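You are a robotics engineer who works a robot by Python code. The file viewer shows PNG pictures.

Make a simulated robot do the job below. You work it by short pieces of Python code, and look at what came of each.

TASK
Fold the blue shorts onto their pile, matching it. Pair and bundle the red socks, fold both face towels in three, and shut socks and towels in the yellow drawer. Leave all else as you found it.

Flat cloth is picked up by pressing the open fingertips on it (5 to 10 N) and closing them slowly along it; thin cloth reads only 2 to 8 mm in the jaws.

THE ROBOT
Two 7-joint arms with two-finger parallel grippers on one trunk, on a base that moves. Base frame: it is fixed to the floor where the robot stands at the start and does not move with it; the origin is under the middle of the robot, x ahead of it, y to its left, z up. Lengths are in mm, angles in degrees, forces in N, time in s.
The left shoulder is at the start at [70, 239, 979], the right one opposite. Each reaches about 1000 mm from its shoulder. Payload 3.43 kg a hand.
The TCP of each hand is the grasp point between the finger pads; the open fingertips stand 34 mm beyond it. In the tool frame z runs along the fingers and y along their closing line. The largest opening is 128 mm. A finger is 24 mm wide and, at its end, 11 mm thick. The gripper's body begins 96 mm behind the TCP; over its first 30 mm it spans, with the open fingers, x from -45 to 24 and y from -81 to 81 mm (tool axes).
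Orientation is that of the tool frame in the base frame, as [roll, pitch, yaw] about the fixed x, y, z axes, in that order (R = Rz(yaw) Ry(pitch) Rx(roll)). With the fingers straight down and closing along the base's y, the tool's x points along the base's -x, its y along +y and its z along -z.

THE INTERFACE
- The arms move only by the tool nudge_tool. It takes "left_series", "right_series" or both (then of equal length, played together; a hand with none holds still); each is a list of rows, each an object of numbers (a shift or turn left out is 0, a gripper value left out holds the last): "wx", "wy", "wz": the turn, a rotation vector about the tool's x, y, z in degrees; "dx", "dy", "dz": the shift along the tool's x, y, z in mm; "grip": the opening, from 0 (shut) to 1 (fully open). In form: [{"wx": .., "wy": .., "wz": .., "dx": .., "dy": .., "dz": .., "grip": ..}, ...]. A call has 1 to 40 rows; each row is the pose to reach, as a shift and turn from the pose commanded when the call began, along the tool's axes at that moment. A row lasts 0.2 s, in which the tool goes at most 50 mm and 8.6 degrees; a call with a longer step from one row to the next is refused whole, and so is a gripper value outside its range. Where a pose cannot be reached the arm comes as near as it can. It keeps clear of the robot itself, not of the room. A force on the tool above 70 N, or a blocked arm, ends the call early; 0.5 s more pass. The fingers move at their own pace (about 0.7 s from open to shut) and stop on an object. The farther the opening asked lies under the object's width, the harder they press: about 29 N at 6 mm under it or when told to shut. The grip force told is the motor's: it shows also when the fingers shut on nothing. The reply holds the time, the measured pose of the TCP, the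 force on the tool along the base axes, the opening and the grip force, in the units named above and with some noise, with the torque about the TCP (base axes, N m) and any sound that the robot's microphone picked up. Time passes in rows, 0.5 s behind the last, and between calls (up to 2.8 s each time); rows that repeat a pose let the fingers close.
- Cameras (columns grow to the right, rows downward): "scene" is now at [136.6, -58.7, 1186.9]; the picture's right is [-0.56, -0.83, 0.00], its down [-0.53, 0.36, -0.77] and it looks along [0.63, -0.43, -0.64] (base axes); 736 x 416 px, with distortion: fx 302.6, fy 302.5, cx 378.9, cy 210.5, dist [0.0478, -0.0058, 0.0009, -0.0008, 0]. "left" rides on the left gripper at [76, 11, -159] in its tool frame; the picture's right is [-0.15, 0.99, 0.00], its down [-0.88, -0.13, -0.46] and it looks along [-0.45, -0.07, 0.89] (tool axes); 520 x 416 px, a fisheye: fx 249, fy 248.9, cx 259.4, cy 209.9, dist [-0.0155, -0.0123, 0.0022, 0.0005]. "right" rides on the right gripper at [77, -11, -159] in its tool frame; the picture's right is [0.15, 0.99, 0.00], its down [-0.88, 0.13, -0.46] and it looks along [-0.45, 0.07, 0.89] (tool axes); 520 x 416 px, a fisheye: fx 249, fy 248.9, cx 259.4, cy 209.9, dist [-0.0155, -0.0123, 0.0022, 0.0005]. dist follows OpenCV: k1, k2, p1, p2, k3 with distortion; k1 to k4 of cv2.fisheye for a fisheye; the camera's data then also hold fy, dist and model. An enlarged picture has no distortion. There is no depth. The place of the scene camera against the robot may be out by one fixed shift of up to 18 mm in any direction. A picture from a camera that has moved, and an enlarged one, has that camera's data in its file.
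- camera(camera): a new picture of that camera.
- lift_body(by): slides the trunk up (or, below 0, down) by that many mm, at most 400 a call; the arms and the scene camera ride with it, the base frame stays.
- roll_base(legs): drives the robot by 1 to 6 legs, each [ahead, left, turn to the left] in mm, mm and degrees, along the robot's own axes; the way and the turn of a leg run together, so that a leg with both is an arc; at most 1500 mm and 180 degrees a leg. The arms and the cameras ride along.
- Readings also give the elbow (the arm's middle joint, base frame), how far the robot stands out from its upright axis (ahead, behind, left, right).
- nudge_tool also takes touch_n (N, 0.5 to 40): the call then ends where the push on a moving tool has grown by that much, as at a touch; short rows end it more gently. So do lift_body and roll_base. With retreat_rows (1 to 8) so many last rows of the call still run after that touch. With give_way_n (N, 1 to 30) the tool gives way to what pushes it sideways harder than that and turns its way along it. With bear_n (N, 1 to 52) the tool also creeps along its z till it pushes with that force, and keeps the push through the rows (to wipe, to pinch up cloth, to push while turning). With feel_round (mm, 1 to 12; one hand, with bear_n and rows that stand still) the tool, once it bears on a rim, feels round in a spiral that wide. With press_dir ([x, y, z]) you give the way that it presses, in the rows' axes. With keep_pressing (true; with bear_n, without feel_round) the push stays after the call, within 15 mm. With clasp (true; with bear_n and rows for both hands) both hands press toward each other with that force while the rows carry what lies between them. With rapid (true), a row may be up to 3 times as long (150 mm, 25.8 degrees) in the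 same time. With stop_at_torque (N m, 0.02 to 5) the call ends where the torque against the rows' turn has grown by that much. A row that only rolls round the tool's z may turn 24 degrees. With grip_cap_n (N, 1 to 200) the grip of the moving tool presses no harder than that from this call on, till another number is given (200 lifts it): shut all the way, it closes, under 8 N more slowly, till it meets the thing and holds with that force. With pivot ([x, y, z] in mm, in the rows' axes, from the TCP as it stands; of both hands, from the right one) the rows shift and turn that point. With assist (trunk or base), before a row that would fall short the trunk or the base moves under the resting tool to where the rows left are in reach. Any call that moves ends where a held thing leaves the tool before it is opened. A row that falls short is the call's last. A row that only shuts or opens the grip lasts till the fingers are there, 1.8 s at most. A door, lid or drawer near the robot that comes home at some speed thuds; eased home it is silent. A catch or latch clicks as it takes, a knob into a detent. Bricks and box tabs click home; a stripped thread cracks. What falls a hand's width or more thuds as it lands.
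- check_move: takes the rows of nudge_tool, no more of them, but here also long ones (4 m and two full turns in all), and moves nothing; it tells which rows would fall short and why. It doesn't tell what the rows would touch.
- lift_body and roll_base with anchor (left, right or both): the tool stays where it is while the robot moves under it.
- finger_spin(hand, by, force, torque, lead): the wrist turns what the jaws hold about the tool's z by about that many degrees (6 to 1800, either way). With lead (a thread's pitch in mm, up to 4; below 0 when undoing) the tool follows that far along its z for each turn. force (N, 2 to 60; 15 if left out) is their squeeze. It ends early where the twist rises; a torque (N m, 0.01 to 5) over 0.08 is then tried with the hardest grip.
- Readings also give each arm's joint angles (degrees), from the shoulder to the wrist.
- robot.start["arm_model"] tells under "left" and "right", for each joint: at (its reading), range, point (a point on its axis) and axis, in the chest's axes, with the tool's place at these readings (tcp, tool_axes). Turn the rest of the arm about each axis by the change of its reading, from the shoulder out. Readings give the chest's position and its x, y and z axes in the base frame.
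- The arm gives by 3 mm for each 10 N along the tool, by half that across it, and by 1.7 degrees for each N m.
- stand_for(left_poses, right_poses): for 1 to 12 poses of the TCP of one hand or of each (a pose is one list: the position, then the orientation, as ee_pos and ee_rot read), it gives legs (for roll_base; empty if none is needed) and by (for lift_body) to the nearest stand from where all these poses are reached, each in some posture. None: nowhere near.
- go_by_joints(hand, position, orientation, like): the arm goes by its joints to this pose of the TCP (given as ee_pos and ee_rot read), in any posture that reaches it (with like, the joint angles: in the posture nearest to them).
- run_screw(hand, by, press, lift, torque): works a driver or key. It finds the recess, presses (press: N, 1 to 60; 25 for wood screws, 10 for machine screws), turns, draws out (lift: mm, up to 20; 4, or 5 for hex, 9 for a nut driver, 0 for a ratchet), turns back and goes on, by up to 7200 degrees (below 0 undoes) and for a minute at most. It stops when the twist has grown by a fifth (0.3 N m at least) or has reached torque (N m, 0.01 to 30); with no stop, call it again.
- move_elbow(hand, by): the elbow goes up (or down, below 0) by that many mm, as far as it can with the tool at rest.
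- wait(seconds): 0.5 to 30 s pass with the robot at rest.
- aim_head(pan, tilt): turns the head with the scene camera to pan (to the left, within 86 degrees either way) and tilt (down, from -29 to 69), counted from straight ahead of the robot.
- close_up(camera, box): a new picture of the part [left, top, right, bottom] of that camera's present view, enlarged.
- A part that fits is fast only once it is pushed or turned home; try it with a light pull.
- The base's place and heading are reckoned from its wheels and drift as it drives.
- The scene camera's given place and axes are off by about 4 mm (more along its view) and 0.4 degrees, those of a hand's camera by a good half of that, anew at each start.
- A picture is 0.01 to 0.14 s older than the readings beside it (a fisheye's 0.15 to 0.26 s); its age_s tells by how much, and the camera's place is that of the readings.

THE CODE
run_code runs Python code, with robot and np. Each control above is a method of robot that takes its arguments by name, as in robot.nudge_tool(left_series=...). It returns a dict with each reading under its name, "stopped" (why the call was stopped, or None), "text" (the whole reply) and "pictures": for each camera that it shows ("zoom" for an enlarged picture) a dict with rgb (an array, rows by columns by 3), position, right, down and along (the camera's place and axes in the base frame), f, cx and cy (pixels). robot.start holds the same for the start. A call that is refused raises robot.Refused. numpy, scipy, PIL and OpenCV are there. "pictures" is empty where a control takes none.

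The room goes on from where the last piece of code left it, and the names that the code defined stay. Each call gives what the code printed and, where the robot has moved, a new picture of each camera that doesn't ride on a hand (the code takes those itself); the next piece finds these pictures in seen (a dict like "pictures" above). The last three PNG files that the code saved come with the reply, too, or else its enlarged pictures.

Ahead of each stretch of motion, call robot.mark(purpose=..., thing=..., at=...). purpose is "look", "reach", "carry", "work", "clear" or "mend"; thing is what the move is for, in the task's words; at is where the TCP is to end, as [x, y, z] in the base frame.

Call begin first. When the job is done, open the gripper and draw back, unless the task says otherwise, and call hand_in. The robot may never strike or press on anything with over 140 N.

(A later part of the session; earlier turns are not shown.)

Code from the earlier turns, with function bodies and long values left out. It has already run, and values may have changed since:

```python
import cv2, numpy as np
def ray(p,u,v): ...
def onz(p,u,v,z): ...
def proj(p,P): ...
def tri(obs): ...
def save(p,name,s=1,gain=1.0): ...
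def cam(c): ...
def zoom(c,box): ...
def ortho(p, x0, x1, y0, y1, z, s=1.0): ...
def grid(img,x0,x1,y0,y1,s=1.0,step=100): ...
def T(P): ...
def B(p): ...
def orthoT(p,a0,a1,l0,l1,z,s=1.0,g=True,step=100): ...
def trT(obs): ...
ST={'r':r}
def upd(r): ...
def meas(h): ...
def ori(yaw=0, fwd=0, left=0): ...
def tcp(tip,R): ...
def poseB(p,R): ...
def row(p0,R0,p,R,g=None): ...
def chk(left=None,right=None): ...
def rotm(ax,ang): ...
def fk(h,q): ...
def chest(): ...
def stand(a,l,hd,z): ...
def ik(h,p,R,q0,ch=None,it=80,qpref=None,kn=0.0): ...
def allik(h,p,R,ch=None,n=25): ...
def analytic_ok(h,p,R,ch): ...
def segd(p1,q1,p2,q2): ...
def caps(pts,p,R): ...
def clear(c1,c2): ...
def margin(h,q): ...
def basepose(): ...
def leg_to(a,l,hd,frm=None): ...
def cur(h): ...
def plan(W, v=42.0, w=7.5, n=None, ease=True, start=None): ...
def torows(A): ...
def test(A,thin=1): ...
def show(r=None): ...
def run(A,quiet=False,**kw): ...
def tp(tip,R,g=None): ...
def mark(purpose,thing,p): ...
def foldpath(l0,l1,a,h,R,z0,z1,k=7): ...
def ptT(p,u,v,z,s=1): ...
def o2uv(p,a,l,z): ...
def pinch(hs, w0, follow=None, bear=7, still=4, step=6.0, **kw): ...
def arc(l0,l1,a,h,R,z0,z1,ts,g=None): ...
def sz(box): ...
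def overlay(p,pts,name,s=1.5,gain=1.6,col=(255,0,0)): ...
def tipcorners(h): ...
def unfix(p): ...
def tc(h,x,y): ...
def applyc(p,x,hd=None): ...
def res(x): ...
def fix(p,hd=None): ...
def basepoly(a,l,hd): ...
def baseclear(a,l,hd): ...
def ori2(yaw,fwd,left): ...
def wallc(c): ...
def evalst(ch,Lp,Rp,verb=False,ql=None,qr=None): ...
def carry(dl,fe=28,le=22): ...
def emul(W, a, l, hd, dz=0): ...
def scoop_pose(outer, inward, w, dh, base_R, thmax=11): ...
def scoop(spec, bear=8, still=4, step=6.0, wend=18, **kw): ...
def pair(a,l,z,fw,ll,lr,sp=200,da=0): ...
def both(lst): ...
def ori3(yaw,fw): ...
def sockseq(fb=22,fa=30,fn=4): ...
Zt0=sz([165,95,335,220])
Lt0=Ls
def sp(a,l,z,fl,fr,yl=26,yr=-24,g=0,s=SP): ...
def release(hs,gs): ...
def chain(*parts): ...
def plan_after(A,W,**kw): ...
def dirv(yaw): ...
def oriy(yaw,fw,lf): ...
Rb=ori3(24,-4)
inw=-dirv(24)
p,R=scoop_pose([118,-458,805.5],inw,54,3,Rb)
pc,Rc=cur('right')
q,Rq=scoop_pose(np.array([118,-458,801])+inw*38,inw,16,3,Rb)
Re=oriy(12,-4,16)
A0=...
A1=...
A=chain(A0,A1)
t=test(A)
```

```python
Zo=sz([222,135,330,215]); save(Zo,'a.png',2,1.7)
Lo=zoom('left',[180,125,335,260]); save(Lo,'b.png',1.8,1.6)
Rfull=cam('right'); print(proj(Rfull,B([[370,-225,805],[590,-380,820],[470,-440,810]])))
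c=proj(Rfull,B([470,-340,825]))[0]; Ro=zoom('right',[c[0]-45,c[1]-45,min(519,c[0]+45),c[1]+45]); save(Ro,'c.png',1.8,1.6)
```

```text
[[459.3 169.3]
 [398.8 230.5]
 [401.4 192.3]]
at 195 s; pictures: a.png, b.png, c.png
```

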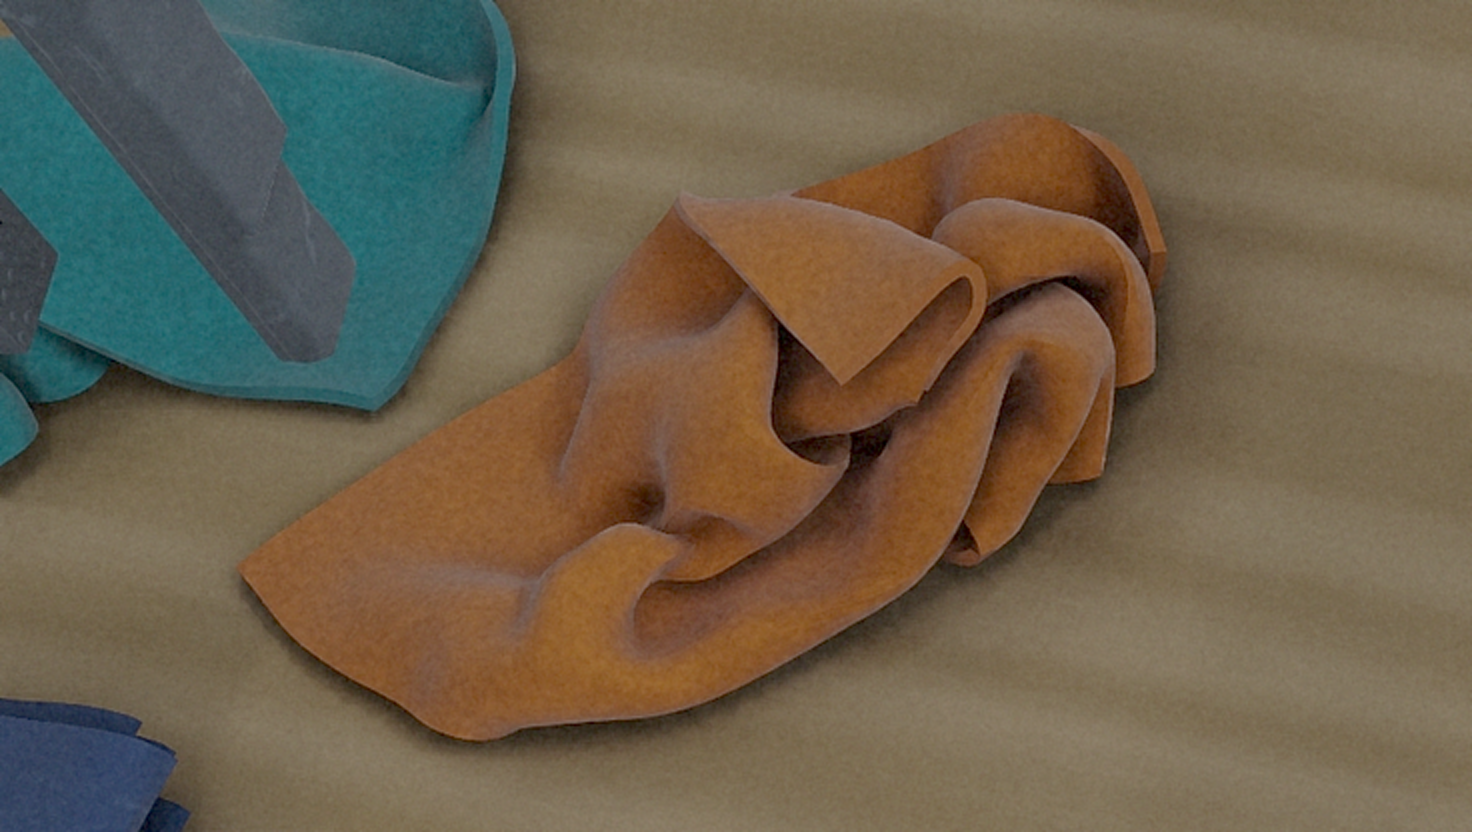

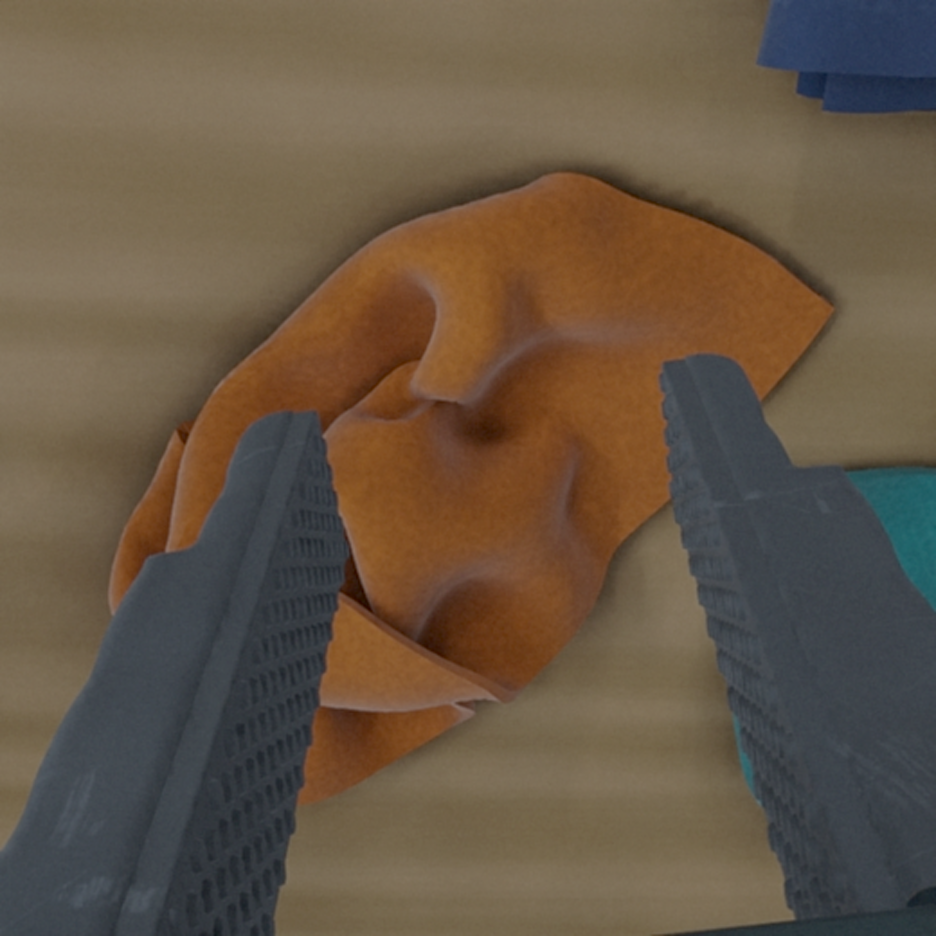

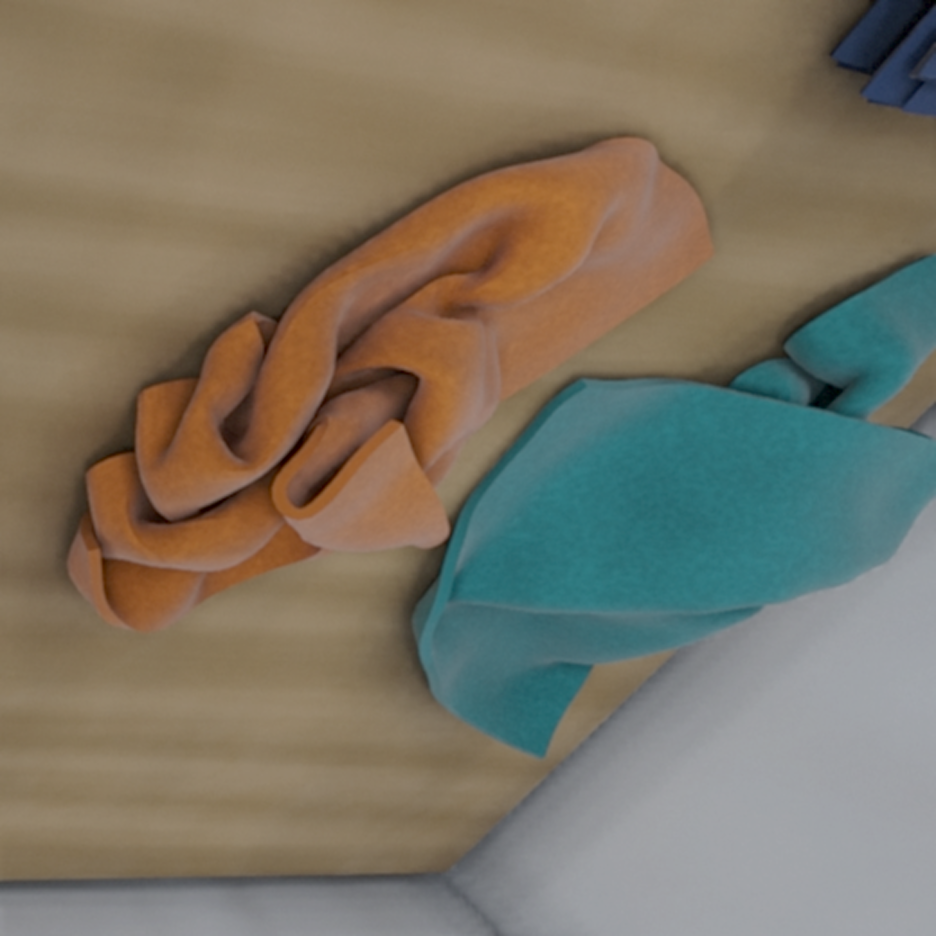

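```python
def u(x,y,s): return ((x+.5)/s-.5,(y+.5)/s-.5)
def t3(*o): return trT([(p,*u(x,y,s)) for p,x,y,s in o])
C1=t3((Zo,240,572,2),(Lo,834,309,1.8),(Ro,712,252,1.8)); print('C1',C1)
print('bend',t3((Zo,575,352,2),(Lo,618,545,1.8)))
PK=t3((Zo,680,196,2),(Lo,512,698,1.8),(Ro,447,537,1.8)); print('peak',PK)
C2=t3((Zo,843,384,2),(Ro,401,421,1.8)); print('C2',C2)
print('loop',t3((Zo,975,275,2),(Ro,280,500,1.8)),'loopend',t3((Zo,922,395,2),(Ro,322,424,1.8)))
s=1.7
print('teal near-right',t3((Zt0,568,447,s),(Ro,582,380,1.8)),'far',t3((Zt0,494,115,s),(Ro,544,756,1.8)))
print('teal bend',t3((Zt0,637,245,s),(Ro,428,670,1.8)))
Lt=lambda x,y:(Lt0,x+300*5.5,y,5.5)
print('teal near-right',t3((Zt0,568,447,s),Lt(643,382)),'far',t3((Zt0,494,115,s),Lt(880,856)),'near',t3((Zt0,276,513,s),Lt(899,229)),'left',t3((Zt0,227,344,s),Lt(1032,442)))
print('C2',t3((Zo,843,384,2),Lt(283,430),(Ro,401,421,1.8)))
```

```text
C1 (array([ 368. , -227.1,  799.2]), [0.9, 1.2, 0.7])
bend (array([ 452.8, -286.6,  804.9]), [2.9, 2.9])
peak (array([ 476.9, -323.1,  852.1]), [1.9, 0.8, 1.2])
C2 (array([ 423.4, -393.4,  855.5]), [0.2, 0.2])
loop (array([ 464.7, -413.7,  853.1]), [2.5, 2.5]) loopend (array([ 434.5, -407.3,  841.5]), [0.1, 0.1])
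teal near-right (array([ 428.3, -238.7,  800.7]), [0.8, 0.8]) far (array([ 624.2, -109. ,  829.7]), [1.8, 1.8])
teal bend (array([ 568.5, -217.6,  815.7]), [7.0, 7.0])
teal near-right (array([ 422.4, -246.7,  810.4]), [1.0, 1.0]) far (array([ 600.3, -134.6,  853.7]), [2.2, 2.2]) near (array([ 356.6, -119. ,  804.8]), [0.7, 0.7]) left (array([425.3, -73.4, 843. ]), [1.6, 1.6])
C2 (array([ 421.2, -395.1,  857.1]), [0.7, 1.8, 1.5])
at 195 s; pictures: none, as the robot has not moved
```

```python
print('ridge',t3((Zo,848,440,2),(Lo,325,436,1.8)),t3((Zo,848,440,2),(Ro,335,372,1.8)))
print('ridge2',t3((Zo,777,322,2),(Ro,418,378,1.8)))
RbL=ori3(-35,0); inL=-dirv(-35); print(inL)
pL,RL=scoop_pose([384,-233,804.5],inL,38,1.5,RbL)
for yaw,fw in ((25,30),(35,30),(35,22),(45,25)):
    RR=ori3(yaw,fw); tip=np.array([447,-384,846+12*np.sin(np.radians(fw))])+[10*np.cos(np.radians(yaw)),10*np.sin(np.radians(yaw)),0]
    W={'left':[(pL+[-10,10,90],RL,38),(pL+[0,0,30],RL,38),(pL,RL,38)],'right':[tp(tip+[-50,-130,110],RR,66),tp(tip+[0,0,35],RR,66),tp(tip,RR,66)]}
    print(yaw,fw,np.array(evalst(chest(),W['left'],W['right'])),test(plan(W)))
```

```text
ridge (array([ 414.7, -383.7,  821.9]), [12.7, 12.7]) (array([ 428.4, -382.9,  818. ]), [3.7, 3.7])
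ridge2 (array([ 423.3, -376.7,  852.2]), [15.4, 15.4])
[-0.6 -0.8 -0. ]
25 30 [ 0.  -0.8  3.4 76.8] every row is in reach
35 30 [ 0.  11.5  6.6 76.8] every row is in reach
35 22 [ 0.   9.   2.4 76.8] every row is in reach
45 25 [ 0.  20.8  6.3 76.8] every row is in reach
at 195 s; pictures: scene
```

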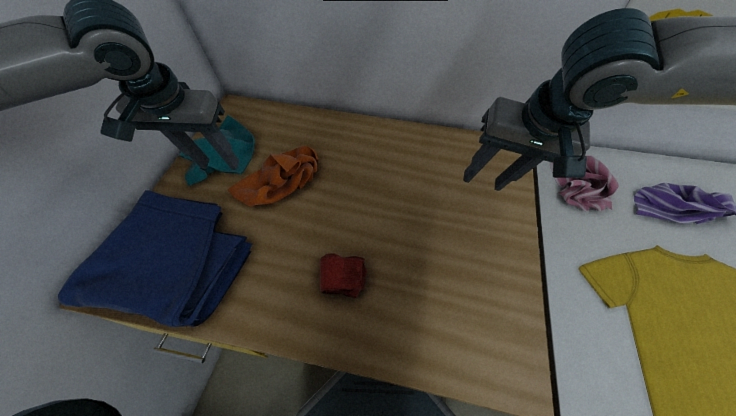

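```python
RR=ori3(35,30); tipR=np.array([447,-384,852.])+[8.2,5.7,0]
W={'left':[(pL+[-10,5,90],RL,38),(pL+[0,0,22],RL,38)],'right':[tp(tipR+[-50,-130,110],RR,66),tp(tipR+[-4,-4,32],RR,66)]}
A=plan(W); t=test(A); print(len(A['left']),t)
mark('reach','orange face towel',pL)
run(A)
Lg=zoom('left',[150,80,370,256]);Rg_=zoom('right',[150,80,370,256]);Sg=sz([200,110,360,225])
save(Lg,'a.png',1.8,1.6);save(Rg_,'b.png',1.8,1.6);save(Sg,'c.png',1.6,1.7)
```

```text
15 every row is in reach
t 199.3 stopped: None left joints allow a turn about the tool's z of: [150.0, -190.0] right joints allow a turn about the tool's z of: [310.0, -60.0]
  left tip [ 373.4 -250.5  822.3] z [  -3.   -3. -100.] y [57. 82. -4.] F [-0.1 -0.1  1. ] w 37.8 0.0 q [ 70.  51. -88.  81.  82. -75. -15.] elb [  63. -163. 1192.]
  right tip [ 452.  -382.6  879.8] z [ 41.  29. -87.] y [-58.  82.   0.] F [ 0.7 -1.2  0.2] w 63.6 0.0 q [  80.  -14. -105.   63. -122.   59. -115.] elb [ 301. -788. 1209.]
at 199 s; pictures: scene, a.png, b.png, c.png
```

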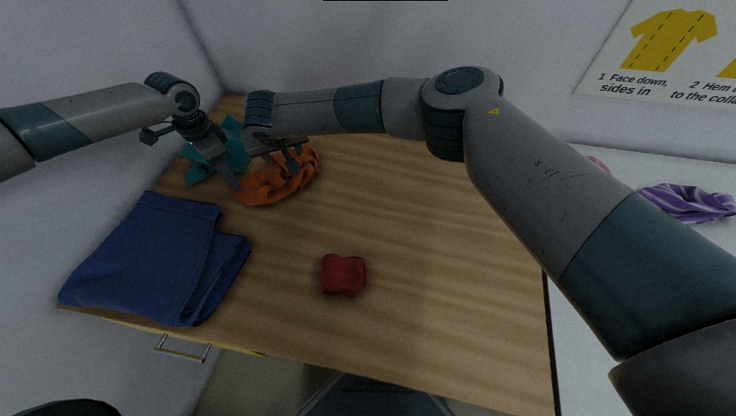

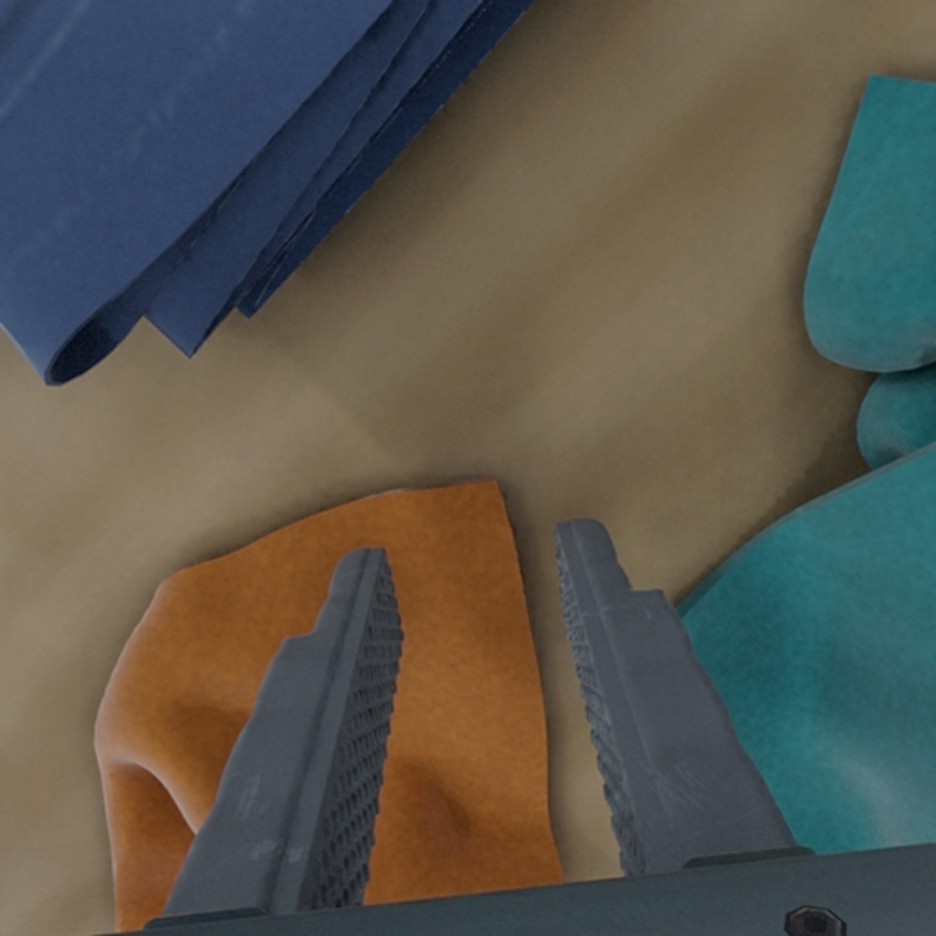

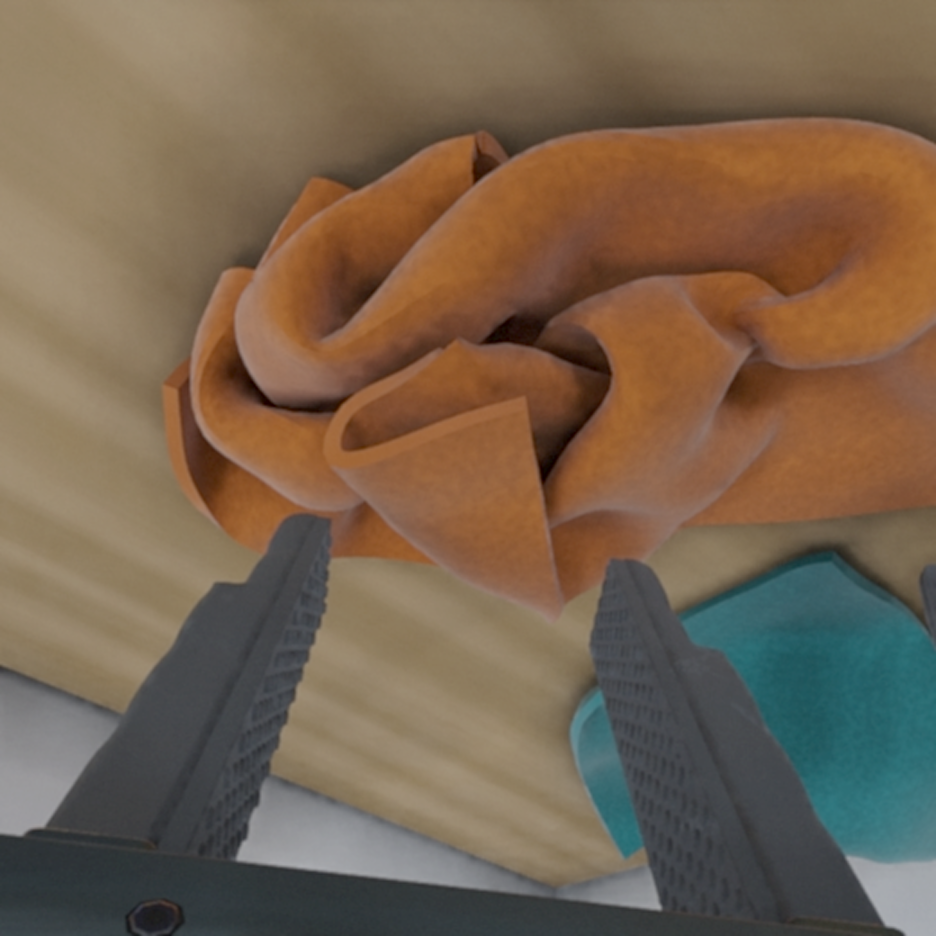

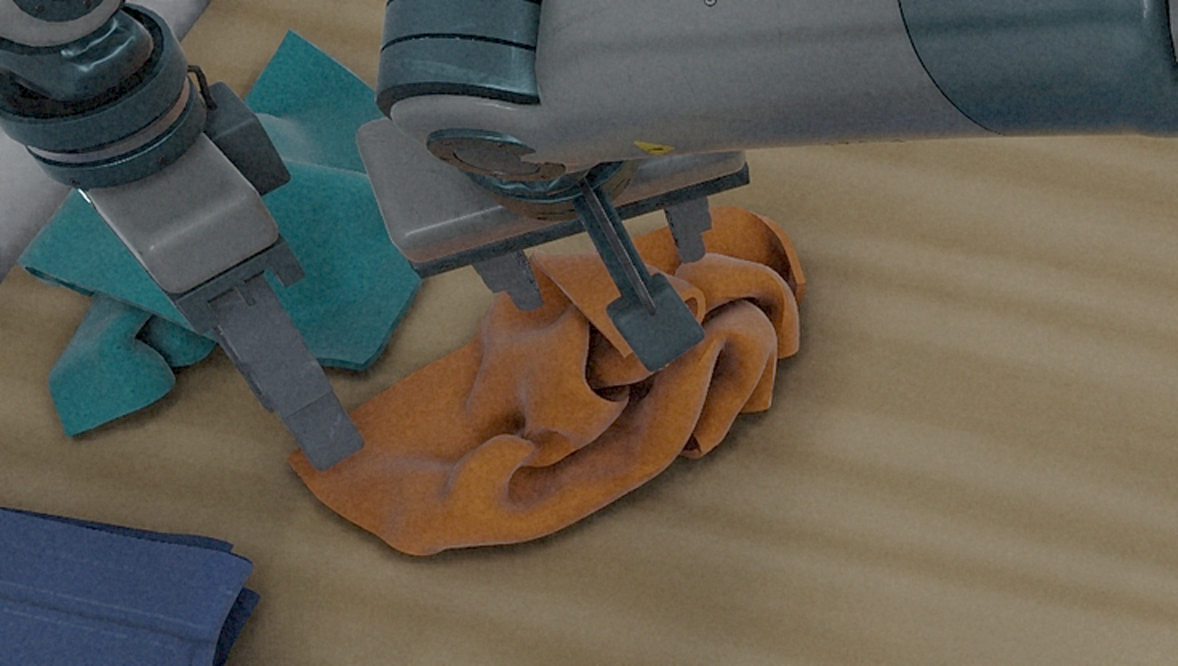

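```python
print('C1',ptT(Lg,497,481,802,1.8),ptT(Lg,535,660,802,1.8),ptT(Lg,370,495,802,1.8))
print('C2',t3((Rg_,526,399,1.8),(Zo,843,384,2),(Ro,401,421,1.8),Lt(283,430)))
print('peak',t3((Rg_,558,615,1.8),(Zo,680,196,2),(Lo,512,698,1.8),(Ro,447,537,1.8)))
print('loop',t3((Rg_,330,445,1.8),(Ro,274,490,1.8),(Zo,985,290,2)))
print('loopend',t3((Rg_,460,341,1.8),(Zo,918,403,2),(Ro,322,420,1.8)))
print('ridge low',t3((Rg_,545,328,1.8),(Zo,848,440,2),(Ro,335,372,1.8)))
print('ridge top',t3((Rg_,608,365,1.8),(Ro,418,378,1.8)),t3((Rg_,608,365,1.8),(Zo,772,420,2)))
print('ridge far',t3((Rg_,545,480,1.8),(Ro,408,425,1.8)))
print('right hump',t3((Rg_,245,340,1.8),(Ro,150,490,1.8)))
```

```text
C1 [ 365.8 -233.1  802. ] [ 409.7 -259.3  802. ] [ 346.7 -259.   802. ]
C2 (array([ 421. , -395.2,  856.7]), [1.3, 1.2, 1.8, 1.4])
peak (array([ 477. , -323.1,  850.7]), [3.0, 2.6, 0.7, 1.4])
loop (array([ 462. , -417.7,  852.8]), [2.6, 3.9, 1.3])
loopend (array([ 431.9, -407.3,  839.9]), [2.5, 0.9, 1.8])
ridge low (array([ 426.1, -385.3,  819.5]), [2.6, 5.0, 2.5])
ridge top (array([ 411.2, -380. ,  840.5]), [1.9, 1.9]) (array([ 397.7, -391.8,  866.8]), [4.3, 4.3])
ridge far (array([ 434.7, -371.1,  846.8]), [4.6, 4.6])
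right hump (array([ 479.7, -439.4,  822.3]), [0.5, 0.5])
at 199 s; pictures: none, as the robot has not moved
```

```python
pL,RL=scoop_pose([381,-237,805],inL,38,1.5,RbL)
RR=ori3(22,30); tipR=np.array([446.6,-393.2,853.5])
A=plan({'left':[(pL+[0,0,8],RL,38),(pL,RL,38)],'right':[tp(tipR+[-2,-1,16],RR,56),tp(tipR,RR,56)]},v=16); t=test(A); print(t)
if t.startswith('every'):
    run(A)
    save(zoom('right',[170,100,350,244]),'a.png',1.5,1.6)
```

```text
every row is in reach
t 200.7 stopped: None left joints allow a turn about the tool's z of: [150.0, -190.0] right joints allow a turn about the tool's z of: [290.0, -80.0]
  left tip [ 370.3 -254.3  803.2] z [  -3.   -3. -100.] y [57. 82. -4.] F [-0.4  0.2  3.6] w 37.8 0.1 q [ 68.  50. -89.  80.  81. -74. -15.] elb [  64. -166. 1183.]
  right tip [ 447.  -394.8  850.6] z [ 46.  19. -87.] y [-37.  93.  -0.] F [ 0.1 -0.3  0.3] w 56.3 0.0 q [  77.  -17. -107.   60. -126.   64. -100.] elb [ 285. -769. 1190.]
at 201 s; pictures: scene, a.png
```

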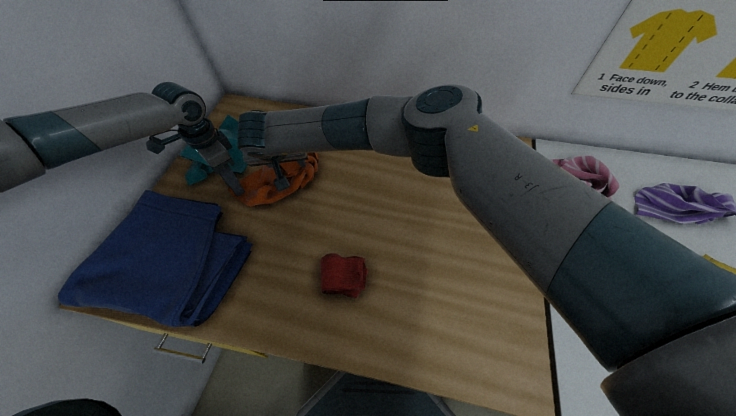

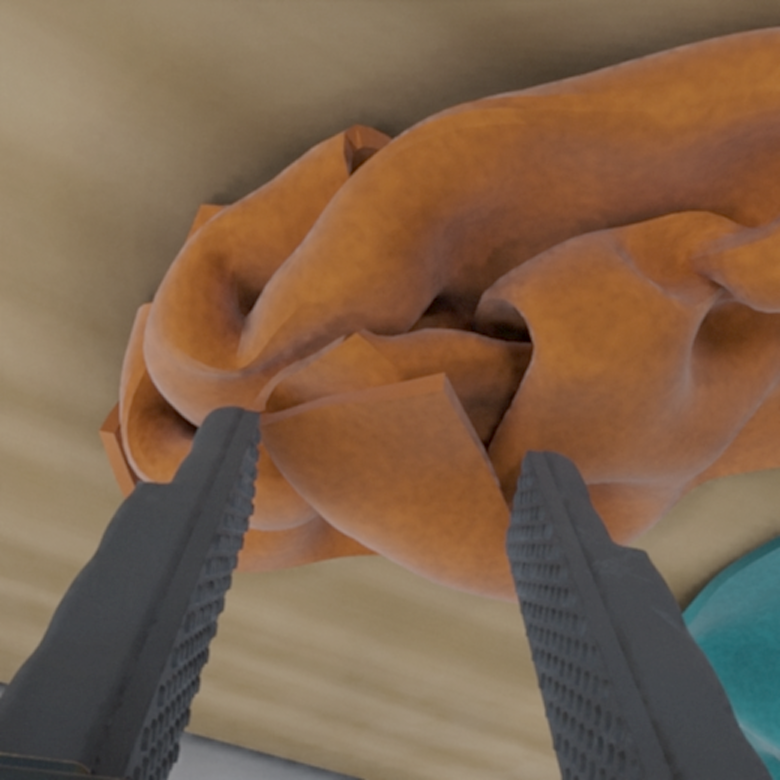

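```python
Rg2=zoom('right',[170,100,350,244]); Sg2=sz([250,140,320,190]); Lg2=cam('left')
save(Sg2,'a.png',1.6,1.7)
c=proj(Lg2,B([430,-390,850]))[0]; print(c)
Lg2z=zoom('left',[max(0,c[0]-40),c[1]-40,c[0]+40,c[1]+40]); save(Lg2z,'b.png',1.8,1.6)
for z in (845,850,856): print(ptT(Rg2,445,375,z,1.5))
```

```text
[202.  329.1]
[ 420.2 -396.4  845. ]
[ 415.8 -398.9  850. ]
[ 410.5 -402.   856. ]
at 201 s; pictures: a.png, b.png
```

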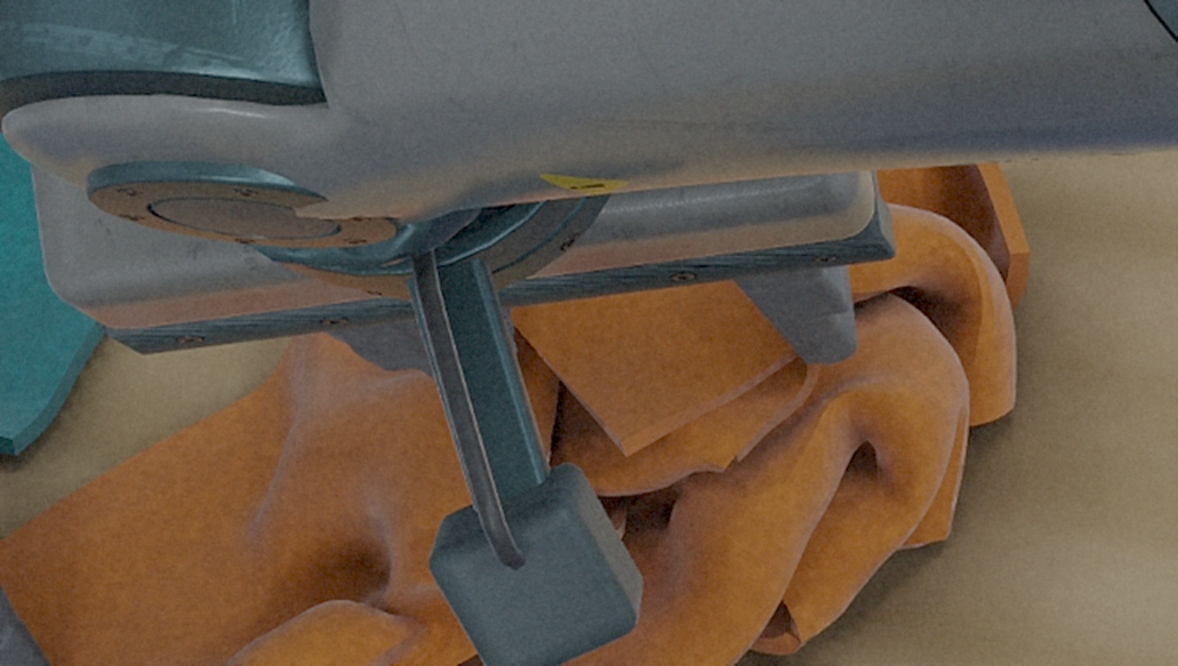

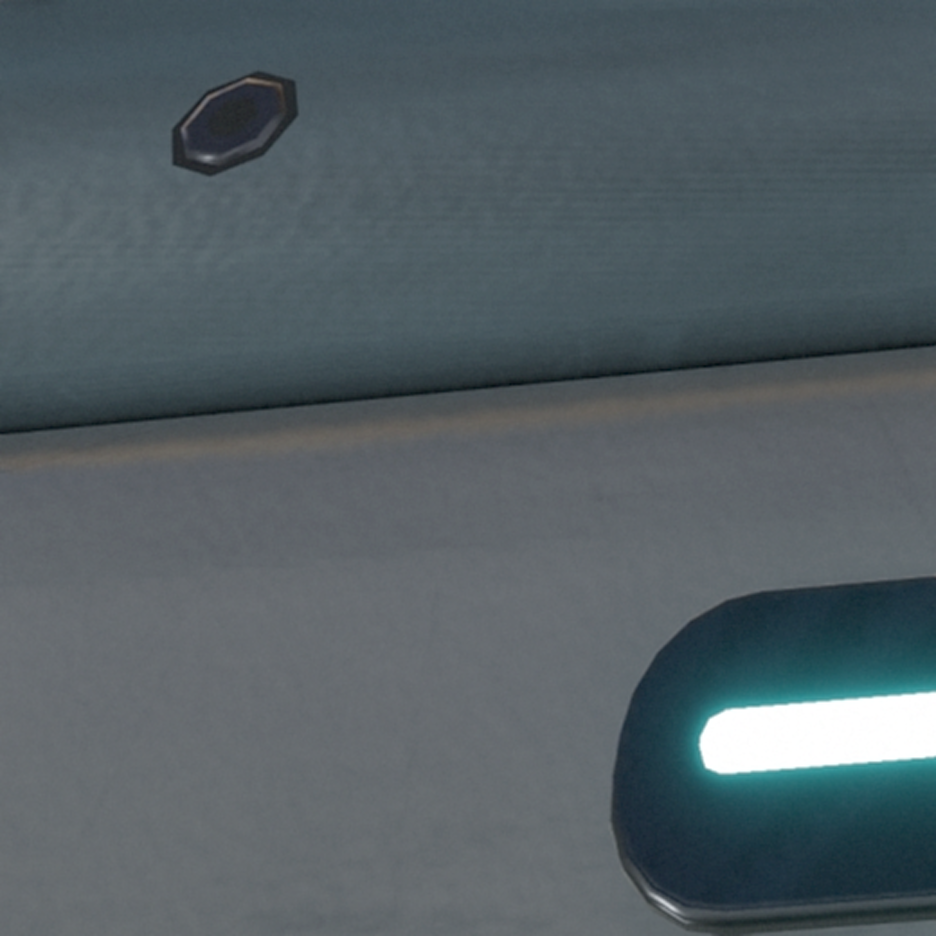

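```python
f_=np.array([0.927,0.375,0]);c_=np.array([-0.375,0.927,0]);C2p=np.array([421,-395,0.])
t0_=C2p+f_*(10+10.4)+c_*(-12)
A={'right':[tp(tipR+[0,0,6],RR,None),tp(t0_+[0,0,863],RR,69),tp(t0_+[0,0,863],RR,None),tp(t0_+[0,0,856],RR,None),tp(t0_+[0,0,851],RR,None)]}
print(test(A)); run(A)
save(zoom('right',[170,100,350,244]),'a.png',1.5,1.6); save(sz([250,140,320,190]),'b.png',1.4,1.7)
```

```text
every row is in reach
t 202.3 stopped: None right joints allow a turn about the tool's z of: [290.0, -80.0]
  left tip [ 370.4 -254.3  803.1] z [  -3.   -3. -100.] y [57. 82. -4.] F [-0.8 -0.   3.6] w 37.8 0.1 q [ 68.  50. -89.  80.  81. -74. -15.] elb [  64. -166. 1182.]
  right tip [ 445.5 -400.3  847.5] z [ 46.  18. -87.] y [-37.  93.  -0.] F [ 0.2 -0.6  0.4] w 69.1 0.2 q [  77.  -16. -107.   61. -126.   64. -100.] elb [ 287. -774. 1189.]
at 202 s; pictures: scene, a.png, b.png
```

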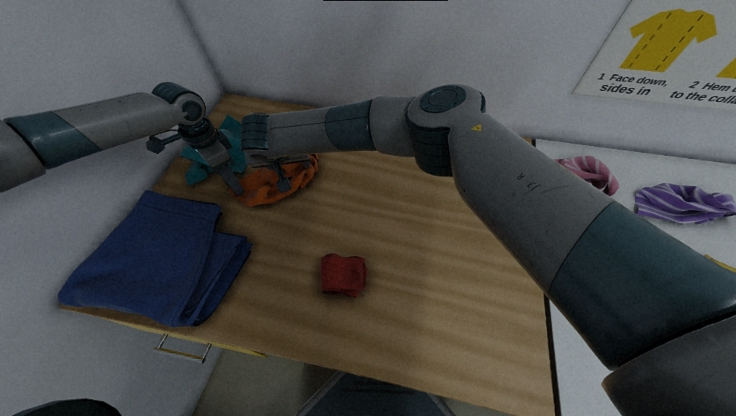

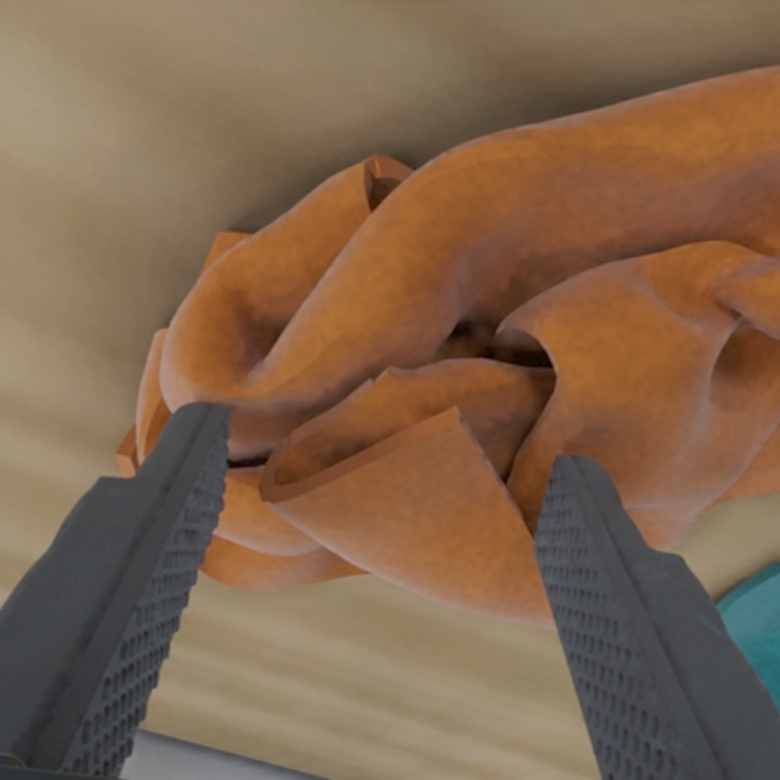

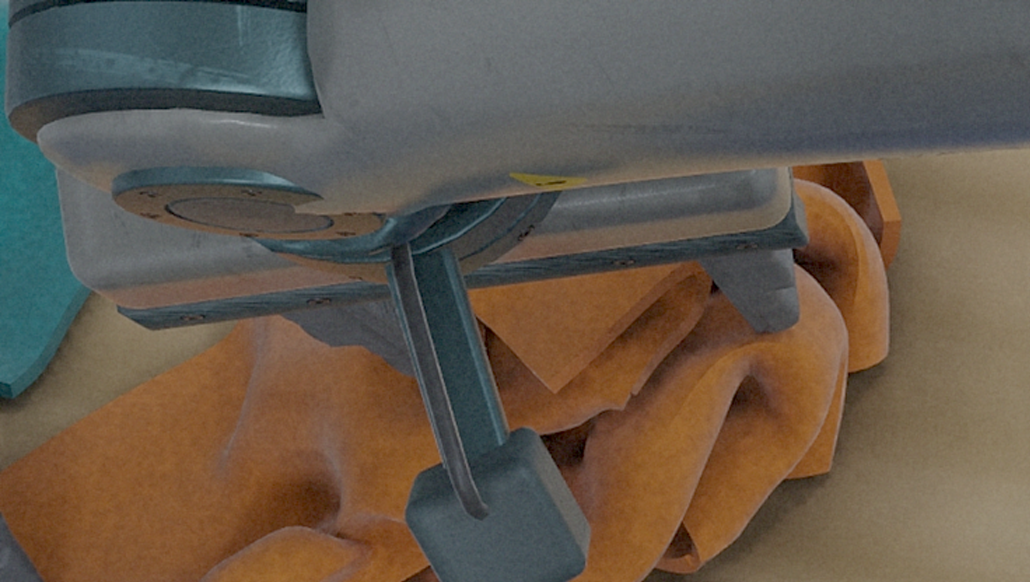

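```python
p,R=cur('right')
mark('work','orange face towel',p+c_*25)
A={'right':[(p+c_*min(69-max(w,8),50)/2+[0,0,-1.5],R,w) for w in (60,50,40,30,20,0,0,0)]}
print(test(A)); run(A,quiet=True)
scoop({'left':(inL,38,1.5,RbL)},bear=7,still=2,step=6,wend=14)
save(zoom('right',[170,100,350,244]),'a.png',1.4,1.6); save(zoom('left',[170,100,350,244]),'b.png',1.4,1.6)
```

```text
every row is in reach
t 206.9 stopped: None left joints allow a turn about the tool's z of: [150.0, -190.0]
  left tip [ 362.6 -265.4  802.9] z [ -6.  -9. -99.] y [ 57.  81. -10.] F [0.4 1.8 7.1] w 4.4 29.1 q [ 68.  50. -88.  79.  84. -74. -17.] elb [  63. -166. 1179.]
  right tip [ 435.6 -376.8  846.1] z [ 46.  18. -87.] y [-37.  93.  -0.] F [ 0.8 -0.6  0.5] w 6.1 21.0 q [  76.  -20. -107.   56. -126.   64. -101.] elb [ 271. -750. 1186.]
at 207 s; pictures: scene, a.png, b.png
```

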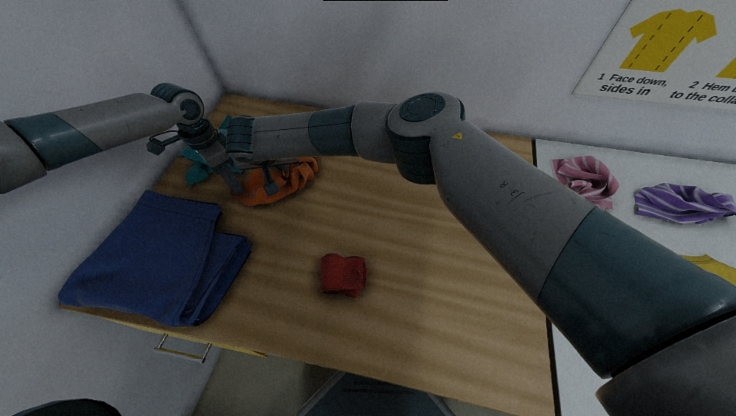

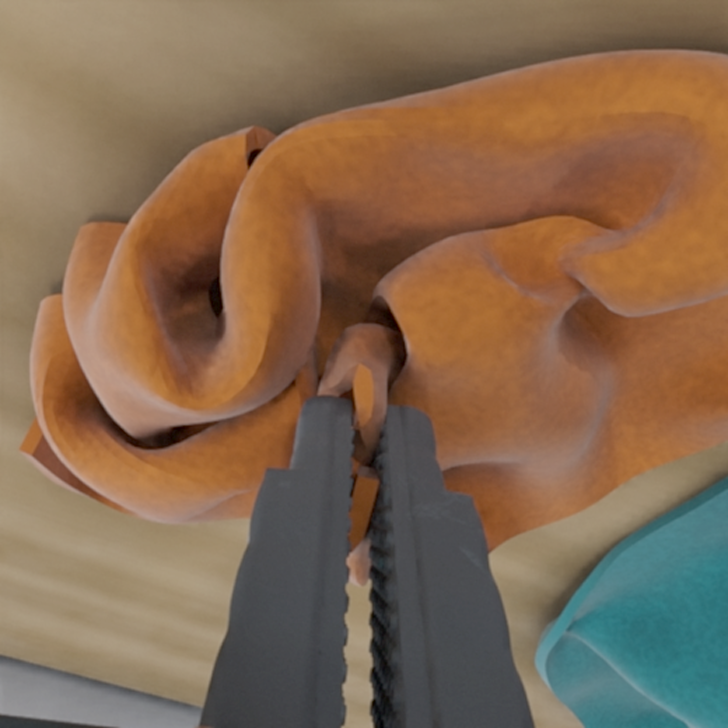

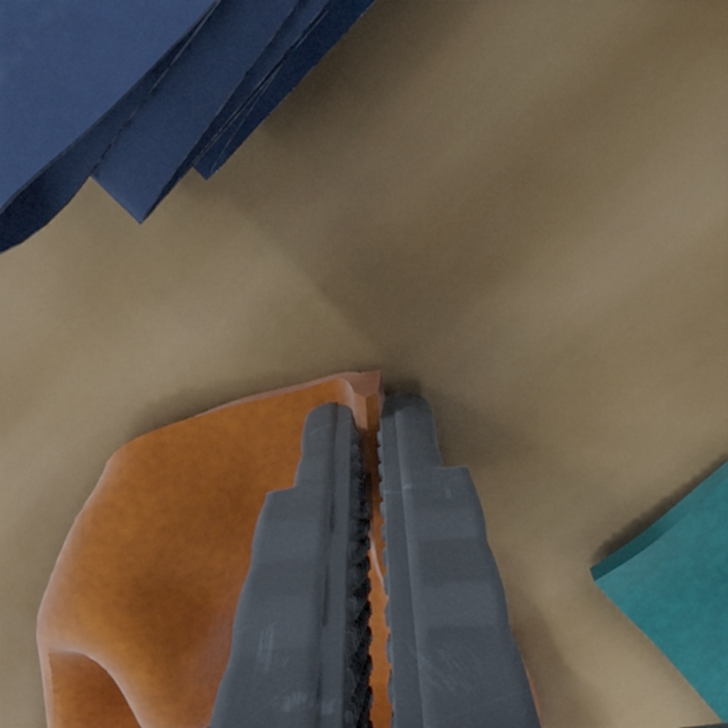

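```python
W={'left':[tp([366,-268,860],oriy(-38,0,-6),0),tp([395,-370,1030],oriy(-55,4,-8),0),tp([450,-600,1150],oriy(-72,6,-6),0)],
   'right':[tp([440,-405,900],oriy(20,28,0),0),tp([432,-555,1045],oriy(12,18,5),0),tp([450,-800,1150],oriy(0,8,10),0)]}
A=plan(W,v=40); t=test(A); print(len(A['left']),t, np.array(evalst(chest(),W['left'],W['right'])))
if t.startswith('every'):
    mark('carry','orange face towel',[450,-700,1184]); run(A)
    save(cam('left'),'a.png',1.6,1.6); save(cam('right'),'b.png',1.6,1.6); save(sz([250,0,530,240]),'c.png',1.5,1.7)
```

```text
16 every row is in reach [ 0.   0.9  7.  90.4]
t 211.6 stopped: None left joints allow a turn about the tool's z of: [150.0, -220.0] right joints allow a turn about the tool's z of: [270.0, -70.0]
  left tip [ 451.1 -600.6 1146.3] z [ -7. -13. -99.] y [ 95.  30. -11.] F [-0.1  0.  -0.1] w 4.4 29.9 q [  95.   20.  -79.   80.  100. -101.  -20.] elb [ 231. -335. 1335.]
  right tip [ 451.9 -800.8 1147.4] z [ 13.  17. -98.] y [-2. 99. 17.] F [ 0.1 -0.  -0.2] w 6.1 20.7 q [  98.   39.  -82.  107.  -86.   90. -101.] elb [  320. -1166.  1346.]
at 213 s; pictures: scene, a.png, b.png, c.png
```

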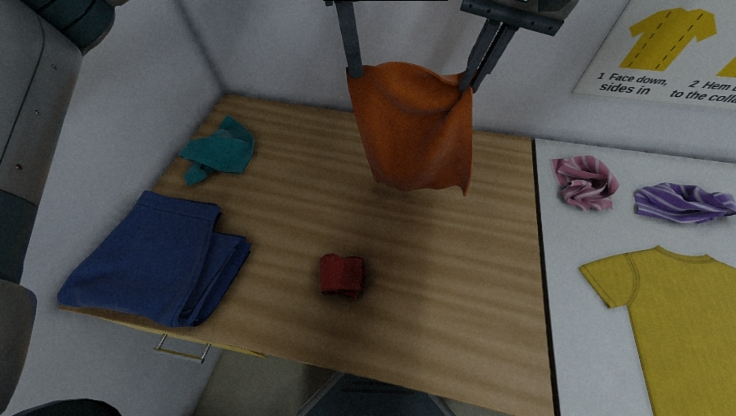

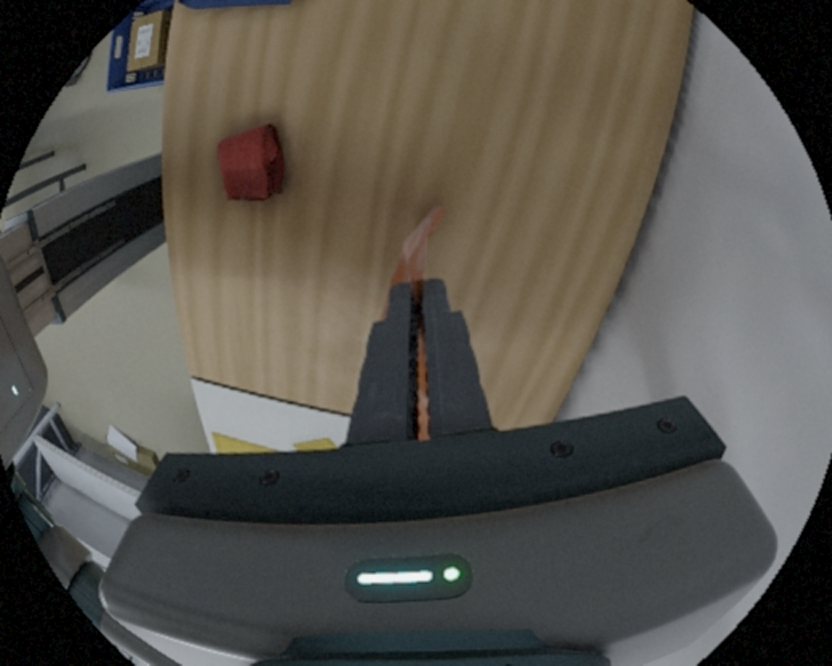

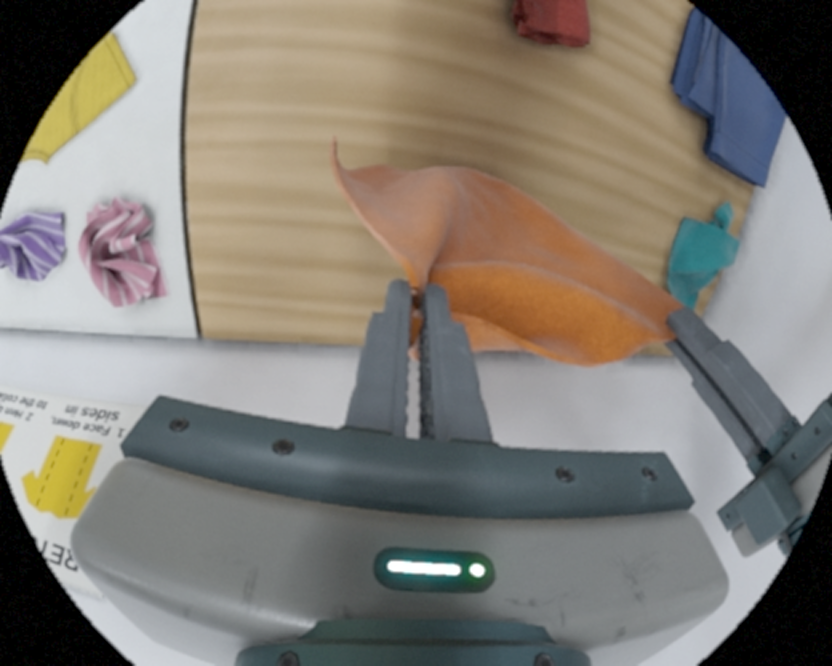

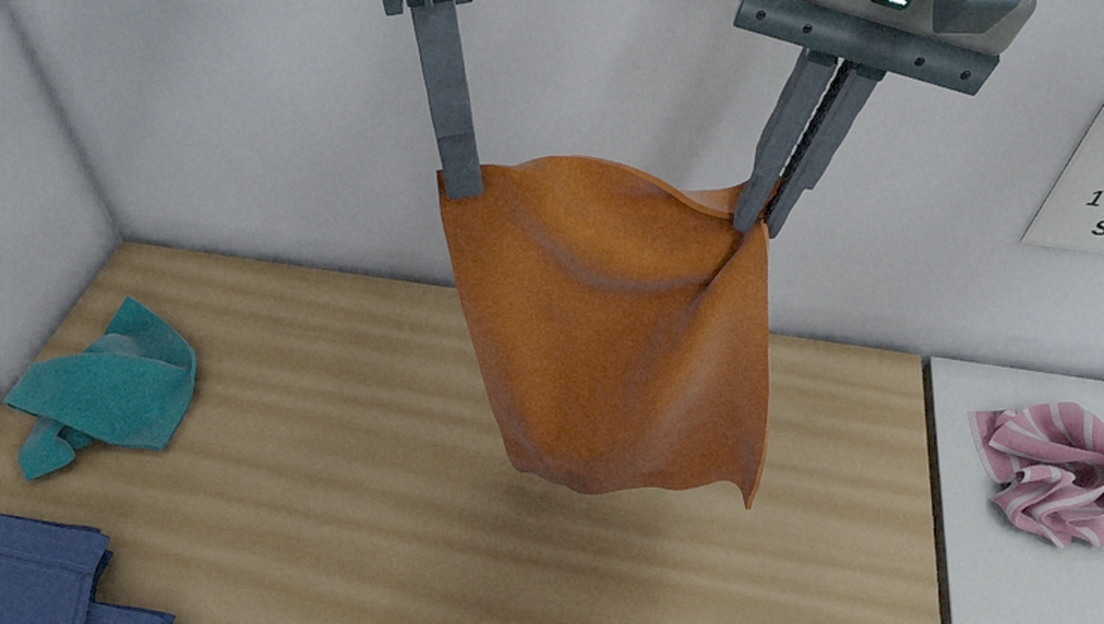

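```python
Lh=cam('left');Rh=cam('right');Zh=sz([250,0,530,240])
print('BR',t3((Zh,750,508,1.5),(Rh,334,140,1.6)),'BL',t3((Zh,515,468,1.5),(Lh,443,210,1.6)))
print('top bulge',t3((Zh,570,157,1.5),(Rh,600,363,1.6)))
save(sz([400,45,500,115]),'a.png',1.6,1.8); save(zoom('right',[220,130,400,260]),'b.png',1.6,1.6)
```

```text
BR (array([ 409. , -856.7,  897.5]), [1.5, 1.5]) BL (array([ 461.8, -633.3,  833.4]), [3.4, 3.4])
top bulge (array([ 484. , -670.1, 1158.3]), [1.2, 1.2])
at 214 s; pictures: a.png, b.png
```

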